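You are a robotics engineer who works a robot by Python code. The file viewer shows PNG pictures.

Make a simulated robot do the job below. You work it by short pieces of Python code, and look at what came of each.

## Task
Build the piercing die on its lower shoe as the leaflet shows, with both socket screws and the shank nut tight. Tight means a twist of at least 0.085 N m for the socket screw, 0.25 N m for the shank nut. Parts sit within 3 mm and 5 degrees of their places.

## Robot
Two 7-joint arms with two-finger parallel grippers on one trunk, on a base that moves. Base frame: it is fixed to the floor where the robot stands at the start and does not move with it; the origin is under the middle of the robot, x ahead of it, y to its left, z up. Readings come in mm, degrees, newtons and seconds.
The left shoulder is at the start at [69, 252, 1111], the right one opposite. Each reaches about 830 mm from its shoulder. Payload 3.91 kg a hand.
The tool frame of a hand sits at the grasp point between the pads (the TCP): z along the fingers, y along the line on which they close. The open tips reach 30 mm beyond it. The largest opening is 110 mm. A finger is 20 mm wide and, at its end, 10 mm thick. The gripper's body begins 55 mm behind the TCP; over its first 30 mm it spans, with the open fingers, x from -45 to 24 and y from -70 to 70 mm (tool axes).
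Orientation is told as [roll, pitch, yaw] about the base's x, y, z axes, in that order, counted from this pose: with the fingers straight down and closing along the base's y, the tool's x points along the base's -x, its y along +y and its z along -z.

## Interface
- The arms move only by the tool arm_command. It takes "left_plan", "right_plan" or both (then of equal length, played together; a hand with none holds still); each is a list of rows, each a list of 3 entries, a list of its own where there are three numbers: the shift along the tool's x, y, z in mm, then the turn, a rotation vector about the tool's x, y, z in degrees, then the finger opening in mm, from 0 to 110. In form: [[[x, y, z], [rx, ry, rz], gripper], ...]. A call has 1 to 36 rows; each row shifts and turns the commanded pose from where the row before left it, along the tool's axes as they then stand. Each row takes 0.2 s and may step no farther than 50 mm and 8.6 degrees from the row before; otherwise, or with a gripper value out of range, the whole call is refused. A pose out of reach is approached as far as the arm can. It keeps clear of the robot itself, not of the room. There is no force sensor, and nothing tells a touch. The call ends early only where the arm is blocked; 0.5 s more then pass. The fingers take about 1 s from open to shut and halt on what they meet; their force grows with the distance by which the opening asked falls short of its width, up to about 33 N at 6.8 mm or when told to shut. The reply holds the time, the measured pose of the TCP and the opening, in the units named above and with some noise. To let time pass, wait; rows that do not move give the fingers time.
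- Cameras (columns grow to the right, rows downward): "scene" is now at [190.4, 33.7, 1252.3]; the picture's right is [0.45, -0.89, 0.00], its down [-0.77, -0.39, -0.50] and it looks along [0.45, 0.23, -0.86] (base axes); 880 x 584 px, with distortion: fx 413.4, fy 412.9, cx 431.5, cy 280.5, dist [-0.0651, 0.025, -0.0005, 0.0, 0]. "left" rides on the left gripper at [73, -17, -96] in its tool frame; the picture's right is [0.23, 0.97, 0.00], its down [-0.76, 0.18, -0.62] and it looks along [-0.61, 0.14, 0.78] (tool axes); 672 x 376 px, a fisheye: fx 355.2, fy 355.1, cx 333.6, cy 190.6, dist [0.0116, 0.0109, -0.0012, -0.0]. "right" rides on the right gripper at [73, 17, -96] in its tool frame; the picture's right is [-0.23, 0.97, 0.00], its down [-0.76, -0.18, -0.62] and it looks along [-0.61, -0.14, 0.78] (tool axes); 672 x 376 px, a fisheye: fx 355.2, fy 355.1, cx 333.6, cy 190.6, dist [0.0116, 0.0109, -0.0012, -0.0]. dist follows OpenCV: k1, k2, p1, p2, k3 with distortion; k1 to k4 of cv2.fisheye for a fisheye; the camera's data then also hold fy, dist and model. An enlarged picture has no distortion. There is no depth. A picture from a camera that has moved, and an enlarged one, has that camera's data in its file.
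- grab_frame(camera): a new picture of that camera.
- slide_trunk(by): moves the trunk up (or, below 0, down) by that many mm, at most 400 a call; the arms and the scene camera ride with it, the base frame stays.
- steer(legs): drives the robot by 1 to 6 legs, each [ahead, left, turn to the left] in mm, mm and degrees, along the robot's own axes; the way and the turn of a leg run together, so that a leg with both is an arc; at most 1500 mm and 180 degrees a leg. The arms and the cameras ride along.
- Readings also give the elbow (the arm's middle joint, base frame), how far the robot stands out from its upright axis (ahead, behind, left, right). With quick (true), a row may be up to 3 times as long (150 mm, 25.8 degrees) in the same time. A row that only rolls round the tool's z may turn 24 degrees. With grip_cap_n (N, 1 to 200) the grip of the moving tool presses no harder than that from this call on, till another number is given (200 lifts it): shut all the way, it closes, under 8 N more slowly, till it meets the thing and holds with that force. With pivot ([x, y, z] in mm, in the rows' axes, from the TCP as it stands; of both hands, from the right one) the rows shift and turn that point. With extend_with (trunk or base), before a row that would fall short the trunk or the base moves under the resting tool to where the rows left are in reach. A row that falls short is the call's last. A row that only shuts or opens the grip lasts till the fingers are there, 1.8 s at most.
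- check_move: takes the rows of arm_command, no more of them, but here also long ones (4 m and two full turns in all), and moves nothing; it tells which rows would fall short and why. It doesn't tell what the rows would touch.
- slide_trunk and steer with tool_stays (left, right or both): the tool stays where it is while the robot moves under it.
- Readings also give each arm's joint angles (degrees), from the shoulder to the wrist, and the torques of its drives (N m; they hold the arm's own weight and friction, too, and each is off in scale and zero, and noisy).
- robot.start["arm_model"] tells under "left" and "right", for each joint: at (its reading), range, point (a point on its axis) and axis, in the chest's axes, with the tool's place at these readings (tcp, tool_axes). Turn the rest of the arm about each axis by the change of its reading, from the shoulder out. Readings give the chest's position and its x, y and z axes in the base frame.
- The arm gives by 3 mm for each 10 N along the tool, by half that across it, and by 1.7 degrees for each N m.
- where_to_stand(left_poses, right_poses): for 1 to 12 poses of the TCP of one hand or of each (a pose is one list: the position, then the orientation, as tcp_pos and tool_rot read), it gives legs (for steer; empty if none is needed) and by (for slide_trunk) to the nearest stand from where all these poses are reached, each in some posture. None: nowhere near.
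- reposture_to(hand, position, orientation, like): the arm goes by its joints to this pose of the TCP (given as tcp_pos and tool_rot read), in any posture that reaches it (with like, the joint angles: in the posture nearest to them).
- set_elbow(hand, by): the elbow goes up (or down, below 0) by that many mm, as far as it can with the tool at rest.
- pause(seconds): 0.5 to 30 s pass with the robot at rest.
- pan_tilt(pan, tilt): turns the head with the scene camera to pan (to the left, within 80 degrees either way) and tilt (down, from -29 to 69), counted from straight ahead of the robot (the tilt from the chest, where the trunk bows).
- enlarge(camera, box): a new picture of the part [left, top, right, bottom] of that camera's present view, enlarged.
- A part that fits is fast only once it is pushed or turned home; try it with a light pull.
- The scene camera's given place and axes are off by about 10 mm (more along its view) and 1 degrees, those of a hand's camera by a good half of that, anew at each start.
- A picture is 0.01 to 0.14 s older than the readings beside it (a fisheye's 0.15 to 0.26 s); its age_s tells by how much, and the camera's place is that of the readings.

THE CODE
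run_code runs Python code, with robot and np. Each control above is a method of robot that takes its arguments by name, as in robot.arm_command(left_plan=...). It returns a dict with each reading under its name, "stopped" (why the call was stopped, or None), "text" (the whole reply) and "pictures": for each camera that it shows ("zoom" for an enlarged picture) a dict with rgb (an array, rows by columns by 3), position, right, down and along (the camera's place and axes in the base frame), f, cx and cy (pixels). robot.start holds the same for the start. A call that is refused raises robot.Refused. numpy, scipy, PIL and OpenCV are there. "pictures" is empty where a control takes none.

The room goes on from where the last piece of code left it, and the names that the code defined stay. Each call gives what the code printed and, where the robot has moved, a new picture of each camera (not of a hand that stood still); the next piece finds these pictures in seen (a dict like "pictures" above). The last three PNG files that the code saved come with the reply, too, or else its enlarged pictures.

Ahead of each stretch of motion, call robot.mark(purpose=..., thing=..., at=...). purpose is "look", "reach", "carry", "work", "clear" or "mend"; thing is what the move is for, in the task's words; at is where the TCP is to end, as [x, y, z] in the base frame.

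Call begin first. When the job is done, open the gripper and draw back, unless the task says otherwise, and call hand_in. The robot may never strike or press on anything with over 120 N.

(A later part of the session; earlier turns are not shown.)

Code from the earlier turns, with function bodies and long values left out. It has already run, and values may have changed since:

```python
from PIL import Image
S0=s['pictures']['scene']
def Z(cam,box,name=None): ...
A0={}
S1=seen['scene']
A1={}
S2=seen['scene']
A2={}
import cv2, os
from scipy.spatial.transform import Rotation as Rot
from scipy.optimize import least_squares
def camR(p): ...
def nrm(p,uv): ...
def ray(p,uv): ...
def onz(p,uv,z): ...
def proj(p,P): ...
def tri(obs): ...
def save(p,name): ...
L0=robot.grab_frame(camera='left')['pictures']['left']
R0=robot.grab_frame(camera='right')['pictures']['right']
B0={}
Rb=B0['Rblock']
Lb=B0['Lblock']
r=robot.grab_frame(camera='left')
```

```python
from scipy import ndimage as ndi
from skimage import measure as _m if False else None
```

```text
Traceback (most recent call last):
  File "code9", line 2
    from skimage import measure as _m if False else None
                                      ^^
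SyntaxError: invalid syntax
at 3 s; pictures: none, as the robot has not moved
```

```python
from scipy import ndimage as ndi
CAL={c:np.zeros(6) for c in ['scene','left','right']}
def tag(p,cam): p['cam']=cam; return p
for D in (A0,A1,A2):
    for k,p in D.items(): tag(p,'scene')
tag(A1['l3'],'left')
for k,p in B0.items(): tag(p,'left' if k[0]=='L' else 'right')
tag(L0,'left');tag(R0,'right');[tag(p,'scene') for p in (S0,S1,S2)]
def C(p,cal=None):
    c=(cal or CAL)[p['cam']]; R=camR(p); q=dict(p)
    q['position']=np.array(p['position'])+R@c[:3]
    R2=R@Rot.from_rotvec(np.radians(c[3:])).as_matrix()
    q['right'],q['down'],q['along']=R2.T
    return q
def Z(cam,box,name=None):
    r=robot.enlarge(camera=cam,box=[int(round(b)) for b in box])
    p=tag(r['pictures']['zoom'],cam)
    if name: save(p,name)
    return p
def G(cam,name=None):
    p=tag(robot.grab_frame(camera=cam)['pictures'][cam],cam)
    if name: save(p,name)
    return p
def gray(p): return p['rgb'].astype(float).mean(2)
def circfit(xy):
    A=np.c_[2*xy,np.ones(len(xy))];s=np.linalg.lstsq(A,(xy**2).sum(1),rcond=None)[0]
    c=s[:2];r=np.sqrt(s[2]+c@c)
    o=least_squares(lambda v:np.linalg.norm(xy-v[:2],axis=1)-v[2],[*c,r],loss='soft_l1',f_scale=0.05)
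    return o.x[:2],o.x[2],np.sqrt(np.mean(o.fun**2))
def edgepts(p,uv,rmax,n=72,sign=1,rmin=1):
    g=ndi.gaussian_filter(gray(p),0.8);uv=np.array(uv,float)
    for it in range(2):
        rs=np.arange(rmin,rmax,0.25);pts=[]
        for a in np.linspace(0,2*np.pi,n,endpoint=False):
            d=np.array([np.cos(a),np.sin(a)]);q=uv+rs[:,None]*d
            v=ndi.map_coordinates(g,[q[:,1],q[:,0]],order=1,mode='nearest')
            dv=sign*np.gradient(ndi.gaussian_filter1d(v,2));i=np.argmax(dv);pts.append(q[i])
        pts=np.array(pts);uv=np.median([pts.mean(0)],0)
    return pts
def hole(p,uv,rmax,z,**k):
    pts=edgepts(p,uv,rmax,**k);q=C(p)
    c,r,e=circfit(onz(q,pts,z)[:,:2])
    return proj(q,[*c,z]),r,e
OBS=[]
def add(p,name,uv): OBS.append((p,name,np.array(uv,float)))
def addh(p,name,uv,rmax,z,**k):
    u,r,e=hole(p,uv,rmax,z,**k);print(name,p['cam'],u,'d=%.2f e=%.2f'%(2*r,e));add(p,name,u)
for p,L,rm in [(A0['block'],[(427,448),(421,393),(399,158),(395,113)],20),(A2['block'],[(537,436),(498,383),(329,154),(297,110)],22),(Rb,[(320,383),(319,409),(315,521),(314,541)],13),(Lb,[(143,61),(168,97),(268,245),(286,271)],13)]:
    for i,uv in enumerate(L): addh(p,'bh%d'%i,uv,rm,865)
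for p,L in [(A0['shoe'],[(201,186),(329,223),(514,276),(654,317)]),(A1['shoe'],[(259,167),(365,218),(527,295),(657,357)]),(A2['shoe'],[(212,337),(358,283),(541,213),(663,167)]),(B0['Lshoe'],[(569,164),(432,153),(239,136),(96,122)])]:
    for n,uv,rm in zip(['PL','SL','SR','PR'],L,[45,15,15,40]): addh(p,n,uv,rm,895)
addh(Lb,'PR',(460,93),32,895);addh(Lb,'SR',(567,103),13,895)
add(A0['shoe'],'cFL',(220,37));add(A0['shoe'],'cFR',(771,183));add(A0['shoe'],'cNR',(677,520))
add(A1['shoe'],'cFL',(296,31));add(A1['shoe'],'cFR',(770,230));add(A1['shoe'],'cNL',(100,286))
add(A2['shoe'],'cFL',(160,203));add(A2['shoe'],'cFR',(693,24));add(A2['shoe'],'cNR',(760,293));add(A2['shoe'],'cNL',(103,574))
add(B0['Lshoe'],'cFL',(630,362));add(B0['Lshoe'],'cFR',(93,321));add(Lb,'cFR',(457,244))
add(A0['rack'],'topA',(248,90));add(A2['rack'],'topA',(104,191));add(Lb,'topA',(228,528))
add(A0['rack'],'topB',(403,122));add(A2['rack'],'topB',(259,154));add(Lb,'topB',(116,523));add(B0['Rrack'],'topB',(568,457))
add(A0['rack'],'topP',(455,264));add(A2['rack'],'topP',(395,249));add(Lb,'topP',(122,462))
add(B0['Lnut'],'nutTop',(386,457));add(A1['nut'],'nutTop',(264,95))
add(A0['rack'],'rackNL',(60,333));add(A2['rack'],'rackNL',(102,499));add(Lb,'rackNL',(408,394));add(B0['Rrack'],'rackNL',(566,235))
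PT={}
def bundle(levels=(),fix={},verbose=True,extra=None,sig=0.0006):
    names=sorted({n for _,n,_ in OBS});cams=list(CAL)
    for n in names:
        if n not in PT:
            o=[(C(p),uv) for p,m,uv in OBS if m==n]
            PT[n]=tri(o)[0] if len(o)>1 else onz(*o[0],880)
    idx={n:i for i,n in enumerate(names)}
    Rs=np.array([camR(p) for p,_,_ in OBS]);Ps=np.array([p['position'] for p,_,_ in OBS],float)
    ds=np.array([np.r_[nrm(p,uv)[0],1] for p,_,uv in OBS]);ds/=np.linalg.norm(ds,axis=1)[:,None]
    ci=np.array([cams.index(p['cam']) for p,_,_ in OBS]);pi=np.array([idx[n] for _,n,_ in OBS])
    pri=np.array([[7,7,10,.7,.7,.7],[4,4,5,.4,.4,.4],[4,4,5,.4,.4,.4]])
    def parts(x):
        cal=x[:18].reshape(3,6);X=x[18:].reshape(-1,3)
        Q=np.einsum('nji,nj->ni',Rs,X[pi]-Ps)-cal[ci,:3]
        Q=Rot.from_rotvec(np.radians(cal[ci,3:])).inv().apply(Q)
        D=np.linalg.norm(Q,axis=1)[:,None]
        return cal,X,(Q/D-ds),D
    def f(x):
        cal,X,e,D=parts(x)
        r=[(e*D/np.sqrt((sig*D)**2+0.12**2)).ravel(),(cal/pri).ravel()]
        for g in levels:
            z=X[[idx[n] for n in g if n in idx],2];r.append((z-z.mean())/0.05)
        if extra: r.append(np.atleast_1d(extra({n:X[i] for n,i in idx.items()},dict(zip(cams,cal)))))
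        return np.concatenate(r)
    x0=np.r_[np.concatenate([CAL[c] for c in cams]),np.concatenate([PT[n] for n in names])]
    o=least_squares(f,x0,loss='soft_l1',f_scale=2.0)
    cal,X,e,D=parts(o.x);sd=np.sqrt(np.diag(np.linalg.pinv(o.jac.T@o.jac)))
    for i,c in enumerate(cams):
        CAL[c]=cal[i].copy(); print(c,cal[i],'+-',sd[6*i:6*i+6])
    em=np.linalg.norm(e*D,axis=1)
    for n in names:
        PT[n]=X[idx[n]].copy()
        if verbose is True or (verbose and n in verbose): print(n,PT[n],'+-',sd[18+3*idx[n]:21+3*idx[n]],'res',em[pi==idx[n]])
    print('rms',np.sqrt(np.mean(em**2)))
LV=[['bh0','bh1','bh2','bh3'],['PL','SL','SR','PR','cFL','cFR','cNL','cNR']]
bundle(LV)
```

```text
bh0 scene [426.6  447.81] d=5.96 e=0.03
bh1 scene [421.41 393.51] d=6.44 e=0.03
bh2 scene [399.08 157.76] d=6.38 e=0.04
bh3 scene [394.88 113.19] d=5.90 e=0.05
bh0 scene [536.32 435.87] d=6.07 e=0.02
bh1 scene [497.7 383.3] d=6.55 e=0.02
bh2 scene [329.2  154.07] d=6.53 e=0.02
bh3 scene [297.19 110.53] d=6.02 e=0.03
bh0 right [319.82 382.48] d=6.11 e=0.05
bh1 right [318.91 409.03] d=6.59 e=0.06
bh2 right [314.93 520.71] d=6.29 e=0.21
bh3 right [314.16 540.91] d=5.99 e=0.07
bh0 left [142.28  60.61] d=6.25 e=0.05
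bh1 left [167.18  97.04] d=6.72 e=0.05
bh2 left [268.05 244.88] d=6.68 e=0.05
bh3 left [286.02 271.15] d=6.15 e=0.07
PL scene [200.44 186.19] d=20.77 e=0.07
SL scene [328.63 223.11] d=5.70 e=0.04
SR scene [513.75 276.38] d=5.74 e=0.03
PR scene [653.34 316.53] d=16.00 e=0.05
PL scene [258.74 166.97] d=21.06 e=0.07
SL scene [364.49 217.52] d=5.79 e=0.03
SR scene [526.36 294.8 ] d=5.80 e=0.04
PR scene [656.13 356.82] d=16.26 e=0.05
PL scene [212.69 336.94] d=21.17 e=0.06
SL scene [357.39 282.15] d=5.81 e=0.05
SR scene [541.02 212.61] d=5.78 e=0.04
PR scene [662.82 166.52] d=16.18 e=0.05
PL left [568.37 164.71] d=21.55 e=0.05
SL left [431.9  152.61] d=6.11 e=0.03
SR left [238.89 135.55] d=6.07 e=0.03
PR left [ 96.5  122.97] d=16.75 e=0.04
PR left [459.4   93.63] d=16.72 e=0.05
SR left [566.67 103.13] d=6.02 e=0.05
scene [-10.22   8.53 -10.47   0.76   0.47  -0.47] +- [0.55 0.62 0.95 0.08 0.06 0.04]
left [ 4.23 -6.18  0.04  0.25  0.07  0.32] +- [2.27 1.72 2.18 0.17 0.09 0.08]
right [ 1.72  1.14  3.01 -0.29 -0.76  0.23] +- [3.01 2.25 2.43 0.24 0.27 0.2 ]
PL [357.14 266.94 881.44] +- [2.15 2.46 4.11] res [0.23 0.18 0.19 0.1 ]
PR [384.25  91.96 881.44] +- [2.38 0.91 4.11] res [0.04 0.1  0.11 0.08 0.08]
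SL [365.15 215.27 881.44] +- [2.21 1.99 4.11] res [0.13 0.13 0.1  0.08]
SR [376.24 143.68 881.44] +- [2.31 1.35 4.11] res [0.05 0.12 0.02 0.07 0.05]
bh0 [409.78 -78.04 857.73] +- [2.63 0.8  4.34] res [0.11 0.1  0.04 0.11]
bh1 [424.16 -73.37 857.73] +- [2.76 0.77 4.34] res [0.09 0.1  0.03 0.08]
bh2 [493.12 -51.01 857.73] +- [3.4  0.65 4.34] res [0.08 0.17 0.04 0.16]
bh3 [507.47 -46.35 857.73] +- [3.54 0.63 4.34] res [0.11 0.17 0.09 0.19]
cFL [422.49 303.84 881.42] +- [2.75 2.81 4.11] res [0.34 0.55 0.22 0.91]
cFR [457.79  75.66 881.43] +- [3.05 0.79 4.11] res [0.5  0.36 0.98 0.1  0.62]
cNL [283.22 282.   881.43] +- [1.49 2.59 4.11] res [0.16 0.18]
cNR [318.74  54.57 881.44] +- [1.79 0.62 4.11] res [0.37 0.4 ]
nutTop [364.6  638.14 902.58] +- [2.37 6.54 4.42] res [0.12 0.26]
rackNL [562.97  25.34 884.74] +- [4.08 0.54 4.15] res [0.48 0.42 0.23 0.31]
topA [ 591.23    0.19 1002.22] +- [4.23 0.55 3.  ] res [0.29 0.47 0.35]
topB [ 599.84  -54.58 1002.41] +- [4.24 0.72 2.96] res [0.55 0.4  0.19 0.13]
topP [ 607.48 -104.6   947.71] +- [4.41 1.12 3.51] res [0.07 0.24 0.18]
rms 0.295951591493804
at 3 s; pictures: none, as the robot has not moved
```

```python
T0=845.5
def zof(p,top,uv):
    # height at which the ray through uv passes under/over point 'top'
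    q=C(p);d=ray(q,uv);o=q['position'];t=((top[:2]-o[:2])@d[:2])/(d[:2]@d[:2]);return (o+t*d)[2]
print('table by shoe corner',zof(A2['shoe'],PT['cNR'],(777,316)),zof(A1['shoe'],PT['cNL'],(117,327)),zof(A0['shoe'],PT['cNR'],(665,556)))
q=C(A2['block'])
cs=onz(q,[(186,131),(371,42),(657,412),(459,528)],857.7);print('block',cs,np.linalg.norm(cs-np.roll(cs,1,0),axis=1),zof(A2['block'],cs[3],(460,553)))
print('rack',zof(A2['rack'],PT['rackNL'],(119,561)),onz(C(A2['rack']),[(102,499),(758,306),(72,417)],884.7))
print('rack holes',onz(C(A2['rack']),[(156,436),(286,402),(397,368),(492,340),(574,316),(682,286)],884.7))
print('stripper',onz(C(A2['strip']),[(138,293),(420,233),(688,177),(784,213),(709,121)],T0+12))
print('upper',onz(C(A2['upper']),[(511,76),(388,444),(280,498),(465,494),(595,42),(449,44)],T0+20))
print('table',onz(C(S2),[(750,357),(500,106),(400,545),(20,215)],T0),onz(C(S1),[(8,368),(202,254)],T0))
print('spring R',onz(C(S2),(567,398),T0+45),'spring L',tri([(C(B0['Lnut']),(186,366)),(C(A1['nut']),(476,330))]))
print('button',onz(C(A2['strip']),(380,492),T0+12))
print('leaflet',onz(C(S1),[(409,371),(202,280),(466,293)],T0),tri([(C(S1),(466,145)),(C(S1),(466,145))]) if 0 else '')
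```

```text
table by shoe corner 845.0274318353909 847.3310968973587 845.047113244801
block [[ 507.91  -19.73  857.7 ]
 [ 523.47  -67.73  857.7 ]
 [ 408.79 -104.5   857.7 ]
 [ 393.15  -56.88  857.7 ]] [120.62  50.46 120.43  50.12] 846.1957828949124
rack 847.3241157122824 [[ 563.57   25.24  884.7 ]
 [ 609.47 -273.07  884.7 ]
 [ 612.78   32.56  884.7 ]]
rack holes [[ 593.2     0.36  884.7 ]
 [ 599.96  -54.87  884.7 ]
 [ 609.06 -105.02  884.7 ]
 [ 616.53 -149.81  884.7 ]
 [ 623.13 -190.    884.7 ]
 [ 631.12 -244.87  884.7 ]]
stripper [[ 777.28 -100.15  857.5 ]
 [ 786.64 -188.23  857.5 ]
 [ 795.55 -276.79  857.5 ]
 [ 770.22 -298.61  857.5 ]
 [ 823.73 -294.03  857.5 ]]
upper [[760.67 103.89 865.5 ]
 [587.17 141.64 865.5 ]
 [573.21 171.59 865.5 ]
 [561.38 119.11 865.5 ]
 [773.98  73.39 865.5 ]
 [785.8  125.98 865.5 ]]
table [[ 315.68 -434.7   845.5 ]
 [ 925.15 -350.35  845.5 ]
 [ 240.49    3.13  845.5 ]
 [ 803.38  482.2   845.5 ]] [[152.67 749.65 845.5 ]
 [475.86 794.68 845.5 ]]
spring R [ 313.71 -179.16  890.5 ] spring L (array([354.28, 547.55, 888.83]), [0.05, 0.05])
button [ 673.79 -145.26  857.5 ]
leaflet [[479.96 292.25 845.5 ]
 [429.04 716.48 845.5 ]
 [671.75 317.04 845.5 ]]
at 3 s; pictures: none, as the robot has not moved
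```

```python
RP=[[458,-62,876,0,0,18],[371,180,915,0,0,99],[616,-150,915,0,0,9],[631,-245,1010,0,0,0],[690,-150,876,0,0,9],[593,0,1060,0,0,9],[357,267,1060,0,0,60],[787,-188,876,0,0,96],[674,123,876,0,0,-12],[314,-179,900,0,0,0]]
LP=[[354,547,900,0,0,0],[365,638,890,0,0,0],[371,180,1020,0,0,0]]
print(robot.where_to_stand(left_poses=LP,right_poses=RP)['text'])
print(robot.where_to_stand(left_poses=LP,right_poses=[p for i,p in enumerate(RP) if i!=7])['text'])
print(robot.where_to_stand(left_poses=LP+[[674,123,876,0,0,-12],[593,0,1060,0,0,-30]],right_poses=[RP[0],RP[1]])['text'])
```

```text
legs: None
by: None
legs: [[75.0, 225.0, 0.0], [0.0, 0.0, 15.0]]
by: 100.0
legs: [[75.0, 75.0, 0.0]]
by: 0.0
at 3 s; pictures: scene
```

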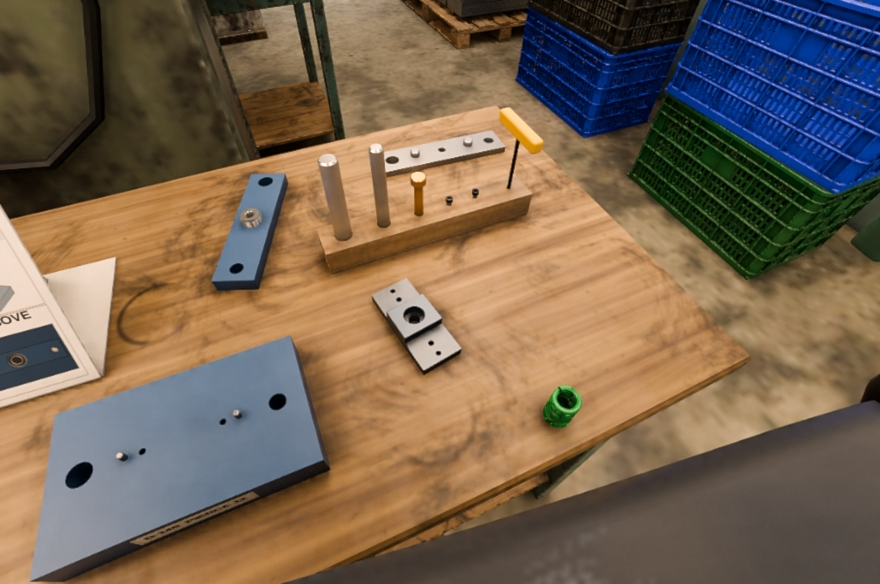

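```python
AM=robot.start['arm_model']
R_DOWN=np.diag([-1.,1,-1])
def rpy2R(o): return Rot.from_euler('xyz',o,degrees=True).as_matrix()@R_DOWN
def R2rpy(R): return Rot.from_matrix(R@R_DOWN.T).as_euler('xyz',degrees=True)
ST=dict(robot.start)
def chest(st=None):
    st=st or ST
    return np.array(st['chest position'],float),np.array(st['chest axes'],float).T
def fk(h,q,ch=None,full=False):
    m=AM[h];R=np.eye(3);t=np.zeros(3);P=[];A=[]
    for i in range(7):
        a=np.array(m['axis'][i]);a=a/np.linalg.norm(a);p=np.array(m['point'][i])
        P.append(R@p+t);A.append(R@a)
        Ri=Rot.from_rotvec(a*np.radians(q[i]-m['at'][i])).as_matrix()
        t=t+R@(p-Ri@p);R=R@Ri
    cp,cR=ch or chest()
    pos=cp+cR@(R@np.array(m['tcp'])+t);Rt=cR@R@np.array(m['tool_axes']).T
    if full: return pos,Rt,np.array(P)@cR.T+cp,np.array(A)@cR.T
    return pos,Rt
for h in ('left','right'):
    p,R,P,A=fk(h,ST[h+'_joint angles'],full=True);print(p,R2rpy(R),P)
CMD={h:[np.array(ST[h+'_tcp_pos'],float),rpy2R(ST[h+'_tool_rot']),110.] for h in ('left','right')}
def rel(p0,R0,p1,R1,g):
    return [[float(v) for v in R0.T@(np.array(p1)-p0)],[float(v) for v in np.degrees(Rot.from_matrix(R0.T@R1).as_rotvec())],float(g)]
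def chk(h,poses):
    p0,R0,g=CMD[h];rows=[]
    for P in poses:
        p1=np.array(P[:3],float);R1=rpy2R(P[3:6]);rows.append(rel(p0,R0,p1,R1,g));p0,R0=p1,R1
    return robot.check_move(**{h+'_plan':rows})
for P in RP:
    print(P,chk('right',[[400,-200,1100,0,0,P[5]/2],P])['text'])
```

```text
[ 408.85  306.81 1152.12] [-0.12 -0.14  0.08] [[  69.8   181.5  1111.71]
 [  69.8   251.5  1111.71]
 [  91.56  329.62 1169.94]
 [ 168.16  499.07 1313.45]
 [ 255.48  449.51 1335.58]
 [ 408.37  307.25 1342.19]
 [ 408.46  307.18 1287.18]]
[ 298.25 -404.35 1105.15] [ 0.01 -0.01 -0.01] [[  69.8  -182.5  1111.71]
 [  69.8  -252.5  1111.71]
 [  47.81 -339.53 1155.31]
 [  24.11 -543.78 1268.97]
 [ 120.17 -513.49 1289.28]
 [ 298.28 -404.37 1295.16]
 [ 298.23 -404.37 1240.19]]
[458, -62, 876, 0, 0, 18] right hand would fall short: row 2 (row 2: joint 2 at its end (1 is at the shoulder); short by 91.0 mm and 4.0 degrees; another posture of the arm reaches the last pose; with extend_with the robot looks for a place from which the rows are in reach)
[371, 180, 915, 0, 0, 99] right hand would fall short: row 2 (row 2: joint 2 at its end (1 is at the shoulder); short by 318.0 mm and 37.0 degrees; the last pose is in reach with the trunk moved by 50.0 mm; with extend_with the robot looks for a place from which the rows are in reach)
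[616, -150, 915, 0, 0, 9] right hand would fall short: row 2 (row 2: joint 2 at its end (1 is at the shoulder); short by 84.0 mm and 2.0 degrees; another posture of the arm reaches the last pose; with extend_with the robot looks for a place from which the rows are in reach)
[631, -245, 1010, 0, 0, 0] right hand would fall short: row 2 (row 2: joint 2 at its end (1 is at the shoulder); short by 17.0 mm and 0.0 degrees; another posture of the arm reaches the last pose; with extend_with the robot looks for a place from which the rows are in reach)
[690, -150, 876, 0, 0, 9] right hand would fall short: row 2 (row 2: joint 2 at its end (1 is at the shoulder); short by 166.0 mm and 2.0 degrees; another posture of the arm reaches the last pose; with extend_with the robot looks for a place from which the rows are in reach)
[593, 0, 1060, 0, 0, 9] right hand would fall short: row 2 (row 2: joint 2 at its end (1 is at the shoulder); short by 184.0 mm and 3.0 degrees; another posture of the arm reaches the last pose; with extend_with the robot looks for a place from which the rows are in reach)
[357, 267, 1060, 0, 0, 60] right hand would fall short: row 2 (row 2: joint 2 at its end (1 is at the shoulder); short by 381.0 mm and 24.0 degrees; no clear posture reaches the last pose from here; it does with the base 0.0 mm ahead and 200.0 to the left; with extend_with the robot looks for a place from which the rows are in reach)
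[787, -188, 876, 0, 0, 96] right hand would fall short: row 2 (row 2: joint 1, 6, 7 at its end (1 is at the shoulder); short by 349.0 mm and 37.0 degrees; no clear posture reaches the last pose from here; it does with the base 200.0 mm ahead and 0.0 to the left; with extend_with the robot looks for a place from which the rows are in reach)
[674, 123, 876, 0, 0, -12] right hand would fall short: row 2 (row 2: joint 2 at its end (1 is at the shoulder); short by 367.0 mm and 4.0 degrees; no clear posture reaches the last pose from here; it does with the base 200.0 mm ahead and 0.0 to the left; with extend_with the robot looks for a place from which the rows are in reach)
[314, -179, 900, 0, 0, 0] every row is in reach
at 3 s; pictures: scene
```

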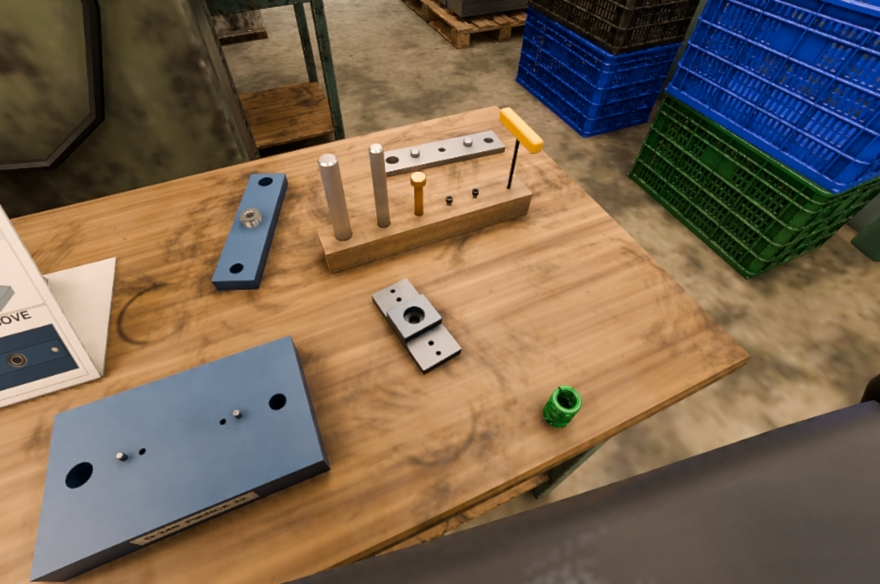

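```python
def rv(a,th):
    K=np.array([[0,-a[2],a[1]],[a[2],0,-a[0]],[-a[1],a[0],0]]);return np.eye(3)+np.sin(th)*K+(1-np.cos(th))*K@K
MOD={h:dict(ax=np.array(AM[h]['axis'])/np.linalg.norm(AM[h]['axis'],axis=1)[:,None],pt=np.array(AM[h]['point']),at=np.array(AM[h]['at']),rg=np.array(AM[h]['range']),tcp=np.array(AM[h]['tcp']),ta=np.array(AM[h]['tool_axes']).T) for h in AM}
def fk(h,q,ch=None,full=False):
    m=MOD[h];R=np.eye(3);t=np.zeros(3);P=[];A=[];dq=np.radians(np.array(q)-m['at'])
    for i in range(7):
        a=m['ax'][i];p=m['pt'][i];P.append(R@p+t);A.append(R@a)
        Ri=rv(a,dq[i]);t=t+R@(p-Ri@p);R=R@Ri
    cp,cR=ch or chest()
    pos=cp+cR@(R@m['tcp']+t);Rt=cR@R@m['ta']
    if full: return pos,Rt,np.array(P)@cR.T+cp,np.array(A)@cR.T
    return pos,Rt
def ik(h,p,R,q0,ch=None,it=60):
    q=np.array(q0,float);rg=MOD[h]['rg']
    for k in range(it):
        pos,Rt,P,A=fk(h,q,ch,True)
        e=np.r_[(p-pos)/200,Rot.from_matrix(R@Rt.T).as_rotvec()]
        if np.linalg.norm(e)<1e-3: return q,True
        J=np.r_[np.cross(A,pos-P).T/200,A.T]
        d=np.degrees(J.T@np.linalg.solve(J@J.T+1e-3*np.eye(6),e));d*=min(1,25/np.abs(d).max())
        q=np.clip(q+d,rg[:,0]+1,rg[:,1]-1)
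    return q,False
rng=np.random.default_rng(0)
def sols(h,P,ch=None,n=40):
    out=[];rg=MOD[h]['rg']
    for i in range(n):
        q,ok=ik(h,np.array(P[:3],float),rpy2R(P[3:]),rng.uniform(rg[:,0],rg[:,1]),ch)
        if ok: out.append(np.r_[q,fk(h,q,ch,True)[2][3]])
    return np.array(sorted(out,key=lambda v:(v[1]>90,v[5]>0,v[9])))
np.set_printoptions(precision=0)
for P in [RP[0],RP[1],RP[2]]:
    print(P);print(sols('right',P))
print(sols('left',RP[1]))
np.set_printoptions(precision=2)
```

```text
[458, -62, 876, 0, 0, 18]
[[ 142.   15. -126.  106.  107.  -57.   61.  378. -313. 1226.]
 [  87.   18.  -60.  106. -116.  114. -124.  354. -330.  953.]
 [  92.   20.  -66.  106. -112.  109. -122.  362. -341.  975.]
 [ 100.   23.  -76.  106. -105.  101. -119.  373. -354. 1016.]
 [ 102.   23.  -78.  106. -104.   99. -118.  375. -357. 1026.]
 [ 152.    6. -138.  106.  -59.   45. -127.  361. -268. 1274.]]
[371, 180, 915, 0, 0, 99]
[[  94.  -21.  -68.   81.   59. -114.   -9.  347. -107.  994.]
 [  94.  -21.  -68.   81.   59. -114.   -9.  347. -107.  994.]
 [ 103.  -18.  -77.   81.   72. -105.   -4.  367. -121. 1034.]
 [ 133.  -18. -104.   81.  106.  -75.   -4.  370. -120. 1177.]
 [ 140.  -21. -111.   81.  116.  -67.   -7.  355. -109. 1212.]
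 [ 143.  -21. -113.   81.  120.  -65.   -8.  349. -105. 1221.]]
[616, -150, 915, 0, 0, 9]
[[  95.   14.  -46.   71.   52. -114.   30.  378. -313.  997.]
 [ 100.   18.  -56.   71.   62. -109.   34.  381. -332. 1020.]
 [ 122.   23.  -97.   71.   95.  -86.   39.  387. -356. 1126.]
 [ 124.   23. -101.   71.   98.  -83.   38.  387. -355. 1137.]
 [  95.   14.  -46.   71. -128.  114. -150.  378. -313.  997.]
 [  95.   14.  -46.   71. -128.  114. -150.  378. -313.  997.]
 [ 106.   21.  -69.   71. -107.  101. -143.  385. -348. 1053.]
 [ 113.   23.  -82.   71.  -97.   94. -142.  387. -356. 1086.]
 [ 146.    9. -146.   71.  -40.   59. -156.  375. -286. 1243.]
 [ 146.    9. -146.   71.  -40.   59. -156.  375. -286. 1243.]]
[[  87.   42.  -55.  133. -100.  114.    1.  302.  456.  985.]
 [  87.   42.  -55.  133. -100.  114.    1.  302.  456.  985.]
 [  87.   42.  -55.  133. -100.  114.    1.  302.  456.  985.]
 [ 104.   48.  -75.  133.  -95.   99.    3.  309.  479. 1057.]
 [ 105.   48.  -76.  133.  -94.   99.    3.  309.  479. 1058.]
 [ 107.   48.  -78.  133.  -94.   98.    3.  309.  480. 1065.]
 [ 111.   49.  -83.  133.  -93.   94.    3.  310.  482. 1083.]
 [ 167.   27. -146.  133.  -71.   44.   -4.  293.  387. 1320.]
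 [ -65.  131.   93.  133.  -92.   92.    3.  311.  483. 1097.]
 [ -65.  131.   93.  133.  -92.   92.    3.  311.  483. 1097.]
 [ -58.  131.   85.  133.  -90.   87.    3.  311.  482. 1124.]
 [ -51.  132.   78.  133.  -88.   82.    3.  311.  480. 1148.]
 [ -36.  136.   61.  133.  -84.   70.    3.  309.  465. 1207.]
 [ -20.  146.   42.  133.  -77.   53.   -1.  300.  421. 1285.]
 [ -20.  146.   42.  133.  -77.   53.   -1.  300.  421. 1285.]
 [ -20.  146.   42.  133.  -77.   53.   -1.  300.  421. 1285.]]
at 3 s; pictures: none, as the robot has not moved
```

```python
def chk2(h,poses):
    p0,R0,g=CMD[h];rows=[]
    for P in poses:
        p1=np.array(P[:3],float);R1=rpy2R(P[3:6]);rows.append(rel(p0,R0,p1,R1,g));p0,R0=p1,R1
    return robot.check_move(**{h+'_plan':rows})['text']
for z in (950,850,780):
    print(z,chk2('right',[[300,-300,z,0,0,0],[260,-150,z,0,0,60]]+[[x,-50,z,0,0,60] for x in range(260,-60,-20)]))
    print(z,chk2('left',[[300,300,z,0,0,0],[260,150,z,0,0,-60]]+[[x,50,z,0,0,-60] for x in range(260,-60,-20)]))
```

```text
950 right hand would fall short: row 1, 2, 3, 4, 5, 6, 7, 8, 9, 10, 11, 12, 13, 14, 15, 16, 17, 18 (row 1: joint 4 at its end (1 is at the shoulder); short by 54.0 mm and 0.0 degrees; no clear posture reaches the last pose from here; it does with the base 0.0 mm ahead and 100.0 to the left and the trunk moved by -300.0; with extend_with the robot looks for a place from which the rows are in reach)
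950 left hand would fall short: row 1, 2, 3, 4, 5, 6, 7, 8, 9, 10, 11, 12, 13, 14, 15, 16, 17, 18 (row 1: joint 4 at its end (1 is at the shoulder); short by 32.0 mm and 0.0 degrees; no clear posture reaches the last pose from here; it does with the base 0.0 mm ahead and -100.0 to the left and the trunk moved by -300.0; with extend_with the robot looks for a place from which the rows are in reach)
850 right hand would fall short: row 1, 2, 3, 4, 5, 6, 7, 8, 9, 10, 11, 12, 13, 14, 15, 16, 17, 18 (row 1: joint 4 at its end (1 is at the shoulder); short by 127.0 mm and 0.0 degrees; no clear posture reaches the last pose from here; it does with the base 100.0 mm ahead and 0.0 to the left and the trunk moved by -300.0; with extend_with the robot looks for a place from which the rows are in reach)
850 left hand would fall short: row 1, 2, 3, 4, 5, 6, 7, 8, 9, 10, 11, 12, 13, 14, 15, 16, 17, 18 (row 1: joint 4 at its end (1 is at the shoulder); short by 58.0 mm and 0.0 degrees; no clear posture reaches the last pose from here; it does with the base 100.0 mm ahead and 0.0 to the left and the trunk moved by -300.0; with extend_with the robot looks for a place from which the rows are in reach)
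780 right hand would fall short: row 1, 2, 3, 4, 5, 6, 7, 8, 9, 10, 11, 12, 13, 14, 15, 16, 17, 18 (row 1: joint 4 at its end (1 is at the shoulder); short by 183.0 mm and 0.0 degrees; no clear posture reaches the last pose from here; it does with the base -200.0 mm ahead and 0.0 to the left; with extend_with the robot looks for a place from which the rows are in reach)
780 left hand would fall short: row 2, 3, 4, 5, 6, 7, 8, 9, 10, 11, 12, 13, 14, 15, 16, 17, 18 (row 2: joint 4 at its end (1 is at the shoulder); short by 82.0 mm and 32.0 degrees; no clear posture reaches the last pose from here; it does with the base -200.0 mm ahead and 0.0 to the left; with extend_with the robot looks for a place from which the rows are in reach)
at 3 s; pictures: scene
```

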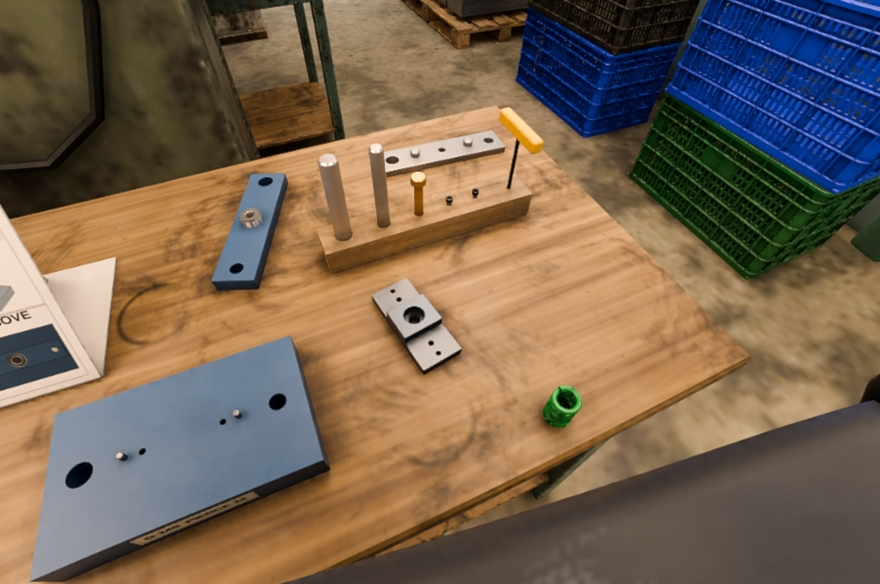

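```python
for x in (680,700,720,740,760,790,830):
    print(x,robot.where_to_stand(right_poses=[[x,-252,876,0,0,60]])['text'].replace('\n',' '), '|', chk2('right',[[x,-252,876,0,0,60]])[-230:-80])
p=Z('scene',[380,420,660,584],'a.png')
for z in (845,400,200,0): print(z,onz(C(S2),[(545,480),(380,552),(537,497),(590,452)],z))
```

```text
680 legs: [[150.0, 0.0, 0.0]] by: 0.0 | l short: row 1 (row 1: joint 7 at its end (1 is at the shoulder); short by 184.0 mm and 23.0 degrees; another posture of the arm reaches the last pose
700 legs: [[150.0, 0.0, 0.0]] by: 0.0 | l short: row 1 (row 1: joint 7 at its end (1 is at the shoulder); short by 195.0 mm and 24.0 degrees; another posture of the arm reaches the last pose
720 legs: [[150.0, 0.0, 0.0]] by: 0.0 | ow 1 (row 1: joint 7 at its end (1 is at the shoulder); short by 213.0 mm and 25.0 degrees; the last pose is in reach with the trunk moved by -50.0 mm
740 legs: [[150.0, 0.0, 0.0]] by: 0.0 | e from here; it does with the base 100.0 mm ahead and 0.0 to the left; it does with the tool turned by [-15.0, -26.0, 0.0] degrees about the base axes
760 legs: [[150.0, 0.0, 0.0], [0.0, 0.0, 15.0]] by: 0.0 | ulder); short by 243.0 mm and 27.0 degrees; no clear posture reaches the last pose from here; it does with the base 100.0 mm ahead and 0.0 to the left
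790 legs: [[150.0, 0.0, 0.0], [0.0, 0.0, 15.0]] by: 0.0 | ulder); short by 267.0 mm and 28.0 degrees; no clear posture reaches the last pose from here; it does with the base 200.0 mm ahead and 0.0 to the left
830 legs: [[75.0, -75.0, 0.0], [0.0, 0.0, 60.0]] by: 0.0 | ulder); short by 298.0 mm and 30.0 degrees; no clear posture reaches the last pose from here; it does with the base 200.0 mm ahead and 0.0 to the left
845 [[ 257.51 -142.33  845.  ]
 [ 239.69   21.11  845.  ]
 [ 245.6  -128.87  845.  ]
 [ 269.69 -196.92  845.  ]]
400 [[ 323.01 -283.79  400.  ]
 [ 286.37   52.32  400.  ]
 [ 298.53 -256.12  400.  ]
 [ 348.06 -396.06  400.  ]]
200 [[ 352.46 -347.37  200.  ]
 [ 307.34   66.35  200.  ]
 [ 322.31 -313.31  200.  ]
 [ 383.29 -485.57  200.  ]]
0 [[ 381.9  -410.95    0.  ]
 [ 328.32   80.38    0.  ]
 [ 346.1  -370.5     0.  ]
 [ 418.51 -575.07    0.  ]]
at 3 s; pictures: scene, a.png
```

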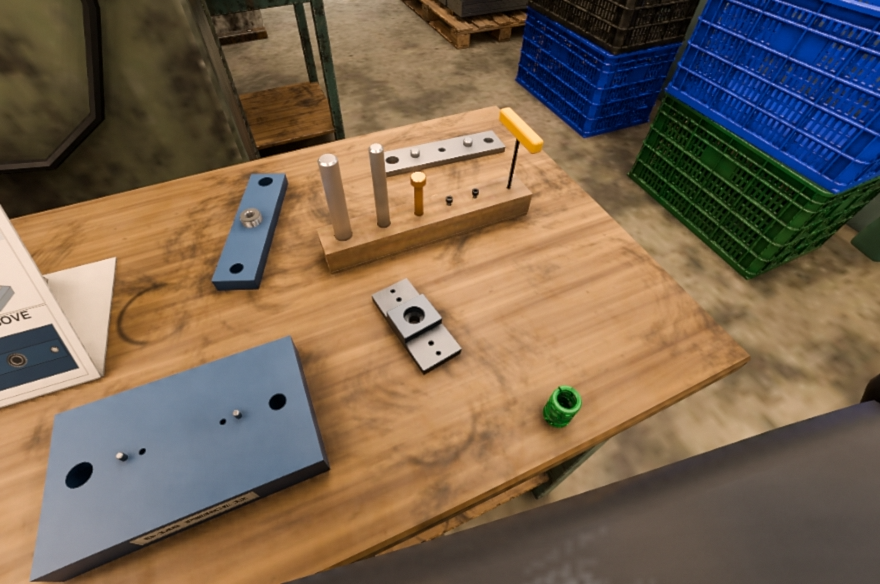

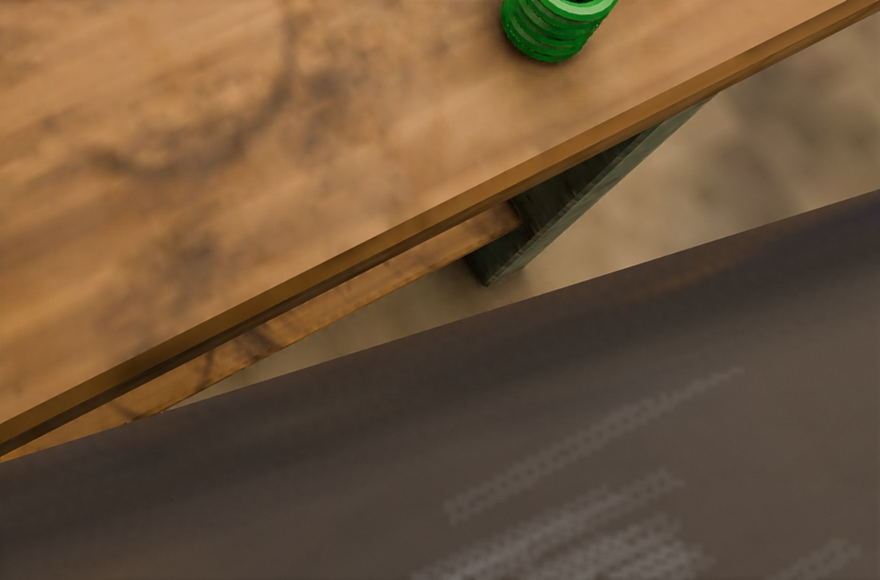

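```python
np.set_printoptions(precision=0)
for P in [[230,-440,1060,0,0,100],[250,-460,1080,0,0,100]]:
    S=sols('right',P,n=80);print(P);print(S[S[:,5]<0])
np.set_printoptions(precision=2)
```

```text
[230, -440, 1060, 0, 0, 100]
[[ 116.   -9.   55.  139. -116. -114.  126.  403. -224. 1113.]
 [ 116.   -9.   55.  139. -116. -114.  126.  403. -224. 1113.]
 [ 116.   -9.   55.  139. -116. -114.  126.  403. -224. 1113.]
 [ 116.   -9.   55.  139. -116. -114.  126.  403. -224. 1113.]
 [ 116.   -9.   55.  139. -116. -114.  126.  403. -224. 1113.]
 [ 116.   -9.   55.  139. -116. -114.  126.  403. -224. 1113.]
 [ -65.   69.  126.  139.  116. -109.  -67.  -25. -572. 1136.]
 [ -65.   69.  126.  139.  116. -109.  -67.  -25. -572. 1136.]
 [ 128.  108.  -64.  139.  116. -114.  -65.  -11. -577. 1113.]
 [ 120.  110.  -58.  139.  116. -111.  -66.  -19. -574. 1126.]
 [  89.  122.  -38.  139.  119.  -94.  -75.  -59. -543. 1215.]
 [  83.  127.  -36.  139.  121.  -89.  -78.  -65. -529. 1241.]
 [  64.  146.  -34.  139.  131.  -69.  -93.  -64. -453. 1344.]]
[250, -460, 1080, 0, 0, 100]
[[ 120.   -8.   56.  132. -115. -114.  131.  402. -229. 1133.]
 [ 169.  -20.   98.  132. -134.  -70.  160.  280. -165. 1356.]
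 [ 104.  110.  -44.  132.  116. -109.  -71.  -14. -573. 1157.]
 [  82.  122.  -33.  132.  120.  -95.  -79.  -44. -544. 1228.]
 [  78.  126.  -32.  132.  122.  -91.  -82.  -50. -532. 1251.]
 [  77.  126.  -31.  132.  122.  -90.  -82.  -50. -530. 1254.]
 [  68.  136.  -31.  132.  127.  -80.  -89.  -55. -493. 1307.]
 [  67.  137.  -31.  132.  128.  -79.  -90.  -55. -490. 1311.]
 [  62.  144.  -32.  132.  132.  -72.  -96.  -50. -460. 1345.]
 [  60.  146.  -32.  132.  134.  -70.  -97.  -47. -452. 1353.]
 [  60.  146.  -32.  132.  134.  -70.  -97.  -47. -452. 1353.]]
at 3 s; pictures: none, as the robot has not moved
```

```python
np.set_printoptions(precision=0)
for P in [[330,-500,1050,0,0,90],[350,-480,1080,0,0,90],[370,-460,1080,0,0,80]]:
    S=sols('right',P,n=120);print(P);print(np.unique(np.round(S[(S[:,5]<0)&(S[:,1]<95)&(S[:,2]<0)]),axis=0))
np.set_printoptions(precision=2)
```

```text
[330, -500, 1050, 0, 0, 90]
[]
[350, -480, 1080, 0, 0, 90]
[]
[370, -460, 1080, 0, 0, 80]
[[ 156.   86.  -99.  114.  105. -113.  -48.  117. -582. 1141.]
 [ 169.   85. -113.  114.  105. -112.  -49.  115. -582. 1147.]]
at 3 s; pictures: none, as the robot has not moved
```

```python
MOUNT={}
for h,p in (('left',L0),('right',R0)):
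    Rt=rpy2R(ST[h+'_tool_rot']);MOUNT[h]=(Rt.T@(p['position']-np.array(ST[h+'_tcp_pos'])),Rt.T@camR(p));print(h,MOUNT[h])
def vcam(h,P):
    Rt=rpy2R(P[3:]);q=dict(L0 if h=='left' else R0);q['position']=np.array(P[:3])+Rt@MOUNT[h][0];q['right'],q['down'],q['along']=(Rt@MOUNT[h][1]).T;return q
nT=np.array([np.cos(np.radians(9.5)),np.sin(np.radians(9.5))])
def blocked(c,X):
    y=c+(X-c)*(845-c[2])/(X[2]-c[2]);return y[:2]@nT-238
for P in [[350,-430,1030,0,0,50],[340,-420,1020,0,0,60],[330,-430,1000,0,0,60],[345,-440,1030,0,0,45],[350,-420,1040,0,-10,60]]:
    c=vcam('right',P);X=np.array([[150,0,200],[280,0,200],[280,-200,200],[100,0,845.1],[100,0,500]],float)
    S=sols('right',P,n=100)
    print(P,c['position'],proj(c,X).round().tolist(),[round(blocked(c['position'],x)) for x in X]);print(np.unique(np.round(S[(S[:,5]<0)&(S[:,1]<95)&(S[:,2]<0)]),axis=0)[::2].astype(int))
```

```text
left (array([ 72.56, -15.67, -96.93]), array([[ 0.23, -0.76, -0.61],
       [ 0.97,  0.18,  0.14],
       [ 0.  , -0.62,  0.78]]))
right (array([ 71.63,  16.3 , -96.23]), array([[-0.23, -0.76, -0.61],
       [ 0.97, -0.18, -0.14],
       [-0.  , -0.62,  0.78]]))
[350, -430, 1030, 0, 0, 50] [ 291.47 -474.4  1126.23] [[504.0, 28.0], [473.0, 60.0], [422.0, 13.0], [703.0, 136.0], [577.0, 49.0]] [-47, -8, -19, -139, -78]
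[[  57   83   -3  125  100 -114  -11  115 -583 1090]
 [  91   89  -40  125  102 -108  -12  102 -585 1120]
 [ 113   89  -62  125  103 -107  -12  101 -585 1122]
 [ 120   89  -70  125  103 -107  -12  101 -585 1123]]
[340, -420, 1020, 0, 0, 60] [ 290.07 -473.89 1116.23] [[488.0, 54.0], [452.0, 81.0], [409.0, 27.0], [669.0, 190.0], [558.0, 86.0]] [-48, -10, -20, -139, -78]
[[  56   94   -9  129  104 -102  -21   88 -585 1141]
 [ 103   91  -54  129  103 -105  -20   94 -586 1123]
 [ 129   91  -80  129  103 -106  -20   95 -586 1121]]
[330, -430, 1000, 0, 0, 60] [ 280.07 -483.89 1096.23] [[490.0, 61.0], [453.0, 89.0], [410.0, 34.0], [672.0, 207.0], [561.0, 96.0]] [-55, -19, -29, -139, -83]
[[ 107   95  -63  130  101 -101  -23   72 -586 1125]
 [ 169   95 -122  130   99 -106  -22   80 -586 1099]]
[345, -440, 1030, 0, 0, 45] [ 282.82 -479.13 1126.23] [[510.0, 18.0], [481.0, 53.0], [426.0, 10.0], [716.0, 115.0], [585.0, 34.0]] [-54, -15, -25, -139, -84]
[[  80   92  -31  125  103 -106  -10   88 -586 1130]
 [  94   92  -44  125  103 -107  -10   89 -586 1126]
 [ 124   91  -74  125  102 -107   -9   91 -586 1122]
 [ 133   91  -82  125  102 -108   -9   91 -586 1121]
 [ 169   91 -118  125  102 -108   -9   93 -586 1117]]
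[350, -420, 1040, 0, -10, 60] [ 292.26 -487.41 1122.32] [[480.0, -4.0], [443.0, 22.0], [400.0, -32.0], [657.0, 141.0], [551.0, 31.0]] [-48, -10, -20, -139, -79]
[[  94   95  -43  125  109  -97  -26   73 -586 1134]
 [ 109   94  -57  125  108  -99  -25   76 -586 1127]
 [ 118   93  -66  125  108  -99  -25   77 -586 1124]
 [ 125   93  -73  125  108 -100  -25   78 -586 1121]]
at 3 s; pictures: none, as the robot has not moved
```

```python
LOG=[]
def upd(r):
    for k,v in r.items():
        if k not in('pictures','text'): ST[k]=v
    LOG.append({k:v for k,v in r.items() if k!='pictures'})
def show(h):
    print(h,ST[h+'_tcp_pos'],ST[h+'_tool_rot'],'w',ST[h+'_grip_width'],'q',ST[h+'_joint angles'],'tau',ST[h+'_joint torques'],'stopped',ST.get('stopped'),'t',ST['time'])
P=[335,-410,1020,0,0,75]
q,ok=ik('right',np.array(P[:3],float),rpy2R(P[3:]),[115,88,-65,131,103,-104,-33]);print(q,ok)
robot.mark(purpose='look',thing='room between base and bench, on the way to the die block',at=P[:3])
r=robot.reposture_to(hand='right',position=P[:3],orientation=P[3:],like=[float(v) for v in q]);upd(r);print(r['text'])
CMD['right']=[np.array(P[:3],float),rpy2R(P[3:]),110.]
```

```text
[ 114.63   90.24  -65.37  130.42  103.49 -105.3   -32.99] True
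time: 8.4
left_tcp_pos: [408.7, 307.6, 1150.0]
left_tool_rot: [0.1, -0.1, 0.1]
left_grip_width: 110.0
left_joint angles: [8.9, 128.6, 44.0, 110.6, 129.7, -92.0, 42.9]
left_joint torques: [11.86, 7.09, 5.99, -5.66, 0.03, -0.03, 0.02]
left_elbow: [166.1, 501.0, 1310.0]
right_tcp_pos: [335.0, -410.6, 1020.0]
right_tool_rot: [-0.1, 0.1, 74.9]
right_grip_width: 109.8
right_joint angles: [95.4, 90.0, -45.1, 130.0, 104.0, -106.1, -32.9]
right_joint torques: [6.53, 4.21, 7.19, -1.41, 0.08, -0.18, 0.02]
right_elbow: [97.3, -585.8, 1121.2]
trunk travel left (down, up): [-375.0, 139.0]
robot x, y, heading: [1.1, 2.2, 0.0]
stands out: [460.0, 300.0, 580.0, 652.0]
chest position: [52.7, 0.0, 1117.5]
chest axes: [[0.873, 0.0, -0.4877], [0.0, 1.0, -0.0001], [0.4877, 0.0, 0.873]]
head pan, tilt: [-14.9, 52.0]
at 8 s; pictures: scene, right
```

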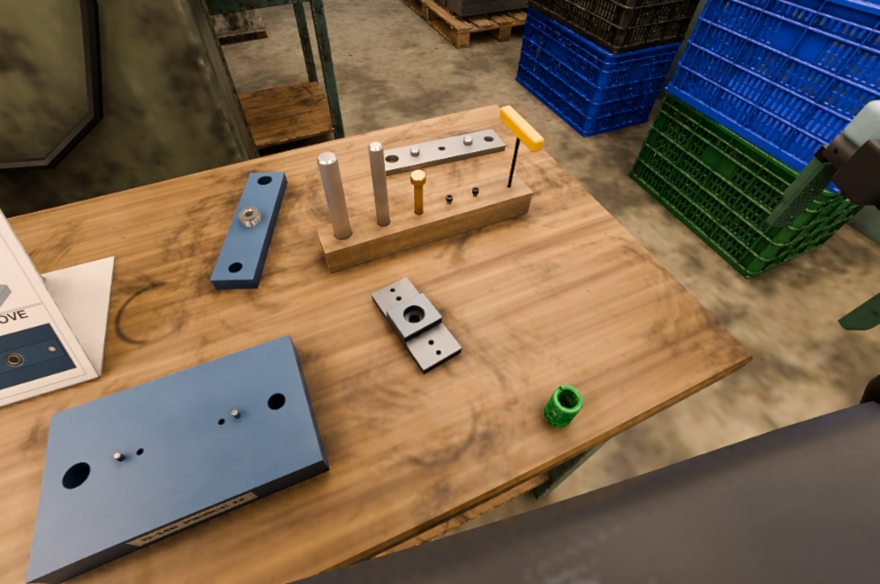

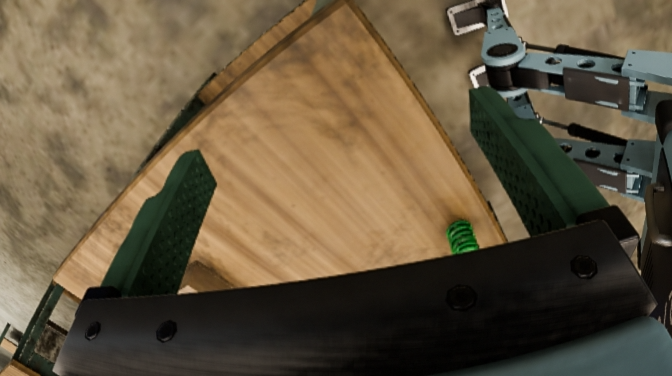

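```python
R1=G('right')
p=Z('right',[420,0,672,260],'a.png');B1={'legs':p}
q=C(R1)
print('feet',onz(q,[(447,10),(453,35),(470,70)],20))
for z in (400,500,600): print('knee',z,onz(q,[(567,97),(627,75),(600,182)],z))
print('corner',onz(q,(345,0),845.5),onz(q,(53,281),845.5))
def pinfo(p): return {k:v for k,v in p.items() if k in('position','along','age_s')}
print(pinfo(R1));Rt=rpy2R(ST['right_tool_rot']);print(Rt.T@(R1['position']-np.array(ST['right_tcp_pos'])))
```

```text
feet [[  84.33 -162.4    20.  ]
 [  96.74  -78.85   20.  ]
 [  84.45   58.28   20.  ]]
knee 400 [[ -63.31   40.96  400.  ]
 [-260.49   51.47  400.  ]
 [-152.85  385.09  400.  ]]
knee 500 [[ -12.62  -31.13  500.  ]
 [-182.19  -22.09  500.  ]
 [ -89.62  264.81  500.  ]]
knee 600 [[  38.07 -103.22  600.  ]
 [-103.89  -95.65  600.  ]
 [ -26.39  144.54  600.  ]]
corner [ 311.72 -437.18  845.5 ] [ 926.2  -341.16  845.5 ]
{'position': array([ 298.9, -477.1, 1115.8]), 'along': array([ 0.29,  0.55, -0.78]), 'age_s': 0.23}
[ 73.78  17.36 -95.7 ]
at 8 s; pictures: a.png
```

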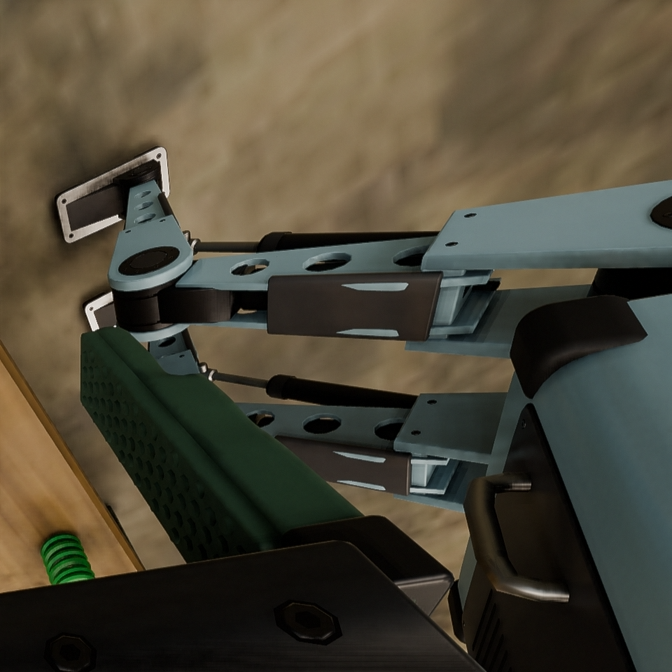

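```python
def ony(p,uv,y):
    d=ray(p,uv);o=np.array(p['position']);return o+d*((y-o[1])/d[1])
q=C(B1['legs'])
for y in (-150,-110,-80): print('knee',ony(q,(112,290),y),'thigh top',ony(q,(435,335),y))
for y in (-120,-80,-40,0): print('handle',ony(q,(470,500),y),ony(q,(512,595),y),'belly',ony(q,(525,405),y),ony(q,(450,600),y))
Rt=rpy2R(ST['right_tool_rot'])
print(np.degrees(Rot.from_matrix((Rt@MOUNT['right'][1]).T@camR(R1)).as_rotvec()))
```

```text
knee [ 136.28 -150.    452.22] thigh top [   9.56 -150.    750.77]
knee [ 116.22 -110.    370.46] thigh top [ -26.15 -110.    705.89]
knee [101.17 -80.   309.14] thigh top [-52.94 -80.   672.23]
handle [  73.61 -120.    871.23] [ 102.05 -120.    934.68] belly [   1.85 -120.    813.85] [ 125.34 -120.    929.17]
handle [ 48.16 -80.   843.77] [ 79.82 -80.   914.39] belly [-31.71 -80.   779.9 ] [105.74 -80.   908.25]
handle [ 22.72 -40.   816.31] [ 57.6 -40.  894.1] belly [-65.27 -40.   745.95] [ 86.15 -40.   887.34]
handle [ -2.73   0.   788.85] [ 35.37   0.   873.82] belly [-98.82   0.   712.  ] [ 66.55   0.   866.43]
[-0.03  0.19 -0.05]
at 8 s; pictures: none, as the robot has not moved
```

```python
def meas(h): return np.array(ST[h+'_tcp_pos'],float),rpy2R(ST[h+'_tool_rot'])
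CP={h:np.r_[CMD[h][0],R2rpy(CMD[h][1]),110.] for h in CMD}   # commanded x,y,z,roll,pitch,yaw,grip
def sync(h):
    y=ST[h+'_tool_rot'][2];y+=360*round((CP[h][5]-y)/360)
    CP[h][:6]=[*ST[h+'_tcp_pos'],*ST[h+'_tool_rot'][:2],y]
def sm(u): u=np.clip(u,0,1);return 0.5-0.5*np.cos(np.pi*u)
def W(x=None,y=None,z=None,yaw=None,g=None,p=None,roll=None,pitch=None,v=220,ov=0.0,T=None,w=40):
    if p is not None:
        x,y=p[0],p[1]
        if len(p)>2 and z is None: z=p[2]
    return dict(t=[x,y,z,roll,pitch,yaw,g],v=v,ov=ov,T=T,w=w)
def traj(h,ws):
    cur=CP[h].copy();segs=[];tend=0;lastT=0
    for w in ws:
        nx=np.array([c if t is None else t for c,t in zip(cur,w['t'])],float);d=nx-cur
        ang=np.degrees(np.linalg.norm(Rot.from_matrix(rpy2R(cur[3:6]).T@rpy2R(nx[3:6])).as_rotvec()));ang=max(ang,abs(d[5]))
        T=w['T'] or max(np.linalg.norm(d[:3])/w['v']*np.pi/2,ang/w['w']*np.pi/2,0.4)
        t0=max(0,tend-w['ov']*min(T,lastT));segs.append((t0,T,d));tend=max(tend,t0+T);lastT=T;cur=nx
    n=int(np.ceil(tend/0.2-1e-6))
    while True:
        ts=np.linspace(0,tend,n+1);X=CP[h]+sum(np.outer(sm((ts-t0)/T),d) for t0,T,d in segs)
        rows=[rel(X[i,:3],rpy2R(X[i,3:6]),X[i+1,:3],rpy2R(X[i+1,3:6]),np.clip(X[i+1,6],0,110)) for i in range(n)]
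        def okr(r):
            a=np.linalg.norm(r[1]);return np.linalg.norm(r[0])<=49.5 and (a<=8.5 or (np.hypot(*r[1][:2])<1e-6 and np.linalg.norm(r[0])<1e-6 and a<=23.9))
        if all(okr(r) for r in rows): return X[1:],rows
        n+=1
def run(h,X,rows,cap=None,quiet=False):
    for i in range(0,len(rows),36):
        kw={h+'_plan':rows[i:i+36]}
        if cap: kw['grip_cap_n']=cap
        r=robot.arm_command(**kw);upd(r);CP[h]=X[min(i+36,len(rows))-1].copy()
        if r['stopped'] or 'short' in r['text']:
            print('STOP',r['text']);raise RuntimeError('stopped')
    if not quiet: show(h);print('  meas-cmd',err(h))
    return r
def err(h):
    p,R=meas(h);return np.r_[p-CP[h][:3],np.degrees(Rot.from_matrix(R@rpy2R(CP[h][3:6]).T).as_rotvec())]
def test(h,rows):
    if len(rows)>36:
        # merge rows pairwise for the check
        k=int(np.ceil(len(rows)/36));out=[]
        for i in range(0,len(rows),k):
            p=np.zeros(3);R=np.eye(3)
            for r in rows[i:i+k]: p=p+R@r[0];R=R@Rot.from_rotvec(np.radians(r[1])).as_matrix()
            out.append(rel(np.zeros(3),np.eye(3),p,R,rows[min(i+k,len(rows))-1][2]))
        rows=out
    return robot.check_move(**{h+'_plan':rows})['text']
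def go(h,ws,purpose=None,thing=None,cap=None,dry=False,quiet=False):
    X,rows=traj(h,ws);t=test(h,rows)
    if dry or 'every row' not in t:
        print(len(rows),'rows:',t)
        if dry: return X
        raise RuntimeError('not in reach')
    if purpose: robot.mark(purpose=purpose,thing=thing,at=[float(v) for v in X[-1,:3]])
    return run(h,X,rows,cap,quiet)
_Z,_G=Z,G
def stamp(p):
    if p['cam']!='scene': p['tcp']=meas(p['cam']);p['w']=ST[p['cam']+'_grip_width']
    p['t']=ST['time'];return p
def Z(cam,box,name=None): return stamp(_Z(cam,box,name))
def G(cam,name=None): return stamp(_G(cam,name))
R1['tcp']=meas('right')
for p in list(B0.values())+[L0,R0]: p['tcp']=(np.array(robot.start[p['cam']+'_tcp_pos']),rpy2R(robot.start[p['cam']+'_tool_rot']))
go('right',[W(330,-345,1050,yaw=-6,g=76)],'reach','die block')
robot.mark(purpose='reach',thing='die block',at=[457,-66,1050])
r=robot.steer(legs=[[-10,113,24]]) if False else None
th=np.radians(24)
# an arc leg: way and turn run together, so solve for the leg that ends at (15,115)
M=np.array([[np.sin(th),-(1-np.cos(th))],[1-np.cos(th),np.sin(th)]])/th
leg=np.linalg.solve(M,[14,113]);print(leg)
r=robot.steer(legs=[[float(leg[0]),float(leg[1]),24]]);upd(r);print(r['text'])
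```

```text
right [329.4, -346.3, 1050.9] [0.0, 0.2, -5.7] w 76.6 q [105.6, 76.5, -45.4, 133.6, 110.7, -114.5, 66.3] tau [8.81, 2.13, 6.38, -1.48, 0.1, -0.11, 0.09] stopped None t 11.9
  meas-cmd [-0.6  -1.3   0.9   0.02  0.2   0.3 ]
[ 37.46 108.41]
time: 13.9
left_tcp_pos: [261.2, 560.0, 1151.3]
left_tool_rot: [-0.1, -0.1, 24.0]
left_grip_width: 110.0
left_joint angles: [9.1, 128.6, 44.0, 110.5, 129.8, -92.2, 42.9]
left_joint torques: [11.42, 7.37, 6.1, -5.74, 0.03, -0.04, 0.0]
left_elbow: [-36.4, 636.2, 1309.1]
right_tcp_pos: [455.6, -68.7, 1051.8]
right_tool_rot: [0.0, 0.2, 18.1]
right_grip_width: 76.6
right_joint angles: [105.6, 76.5, -45.4, 133.6, 110.6, -114.5, 66.2]
right_joint torques: [8.47, 2.14, 6.44, -1.24, 0.06, -0.06, 0.11]
right_elbow: [397.2, -339.4, 1105.2]
trunk travel left (down, up): [-371.0, 143.0]
robot x, y, heading: [10.9, 110.5, 23.9]
stands out: [460.0, 301.0, 580.0, 644.0]
chest position: [60.2, 135.0, 1117.5]
chest axes: [[0.7978, 0.3531, -0.4888], [-0.4049, 0.9144, -0.0004], [0.4468, 0.1982, 0.8724]]
head pan, tilt: [-14.9, 52.0]
at 14 s; pictures: scene, right, left
```

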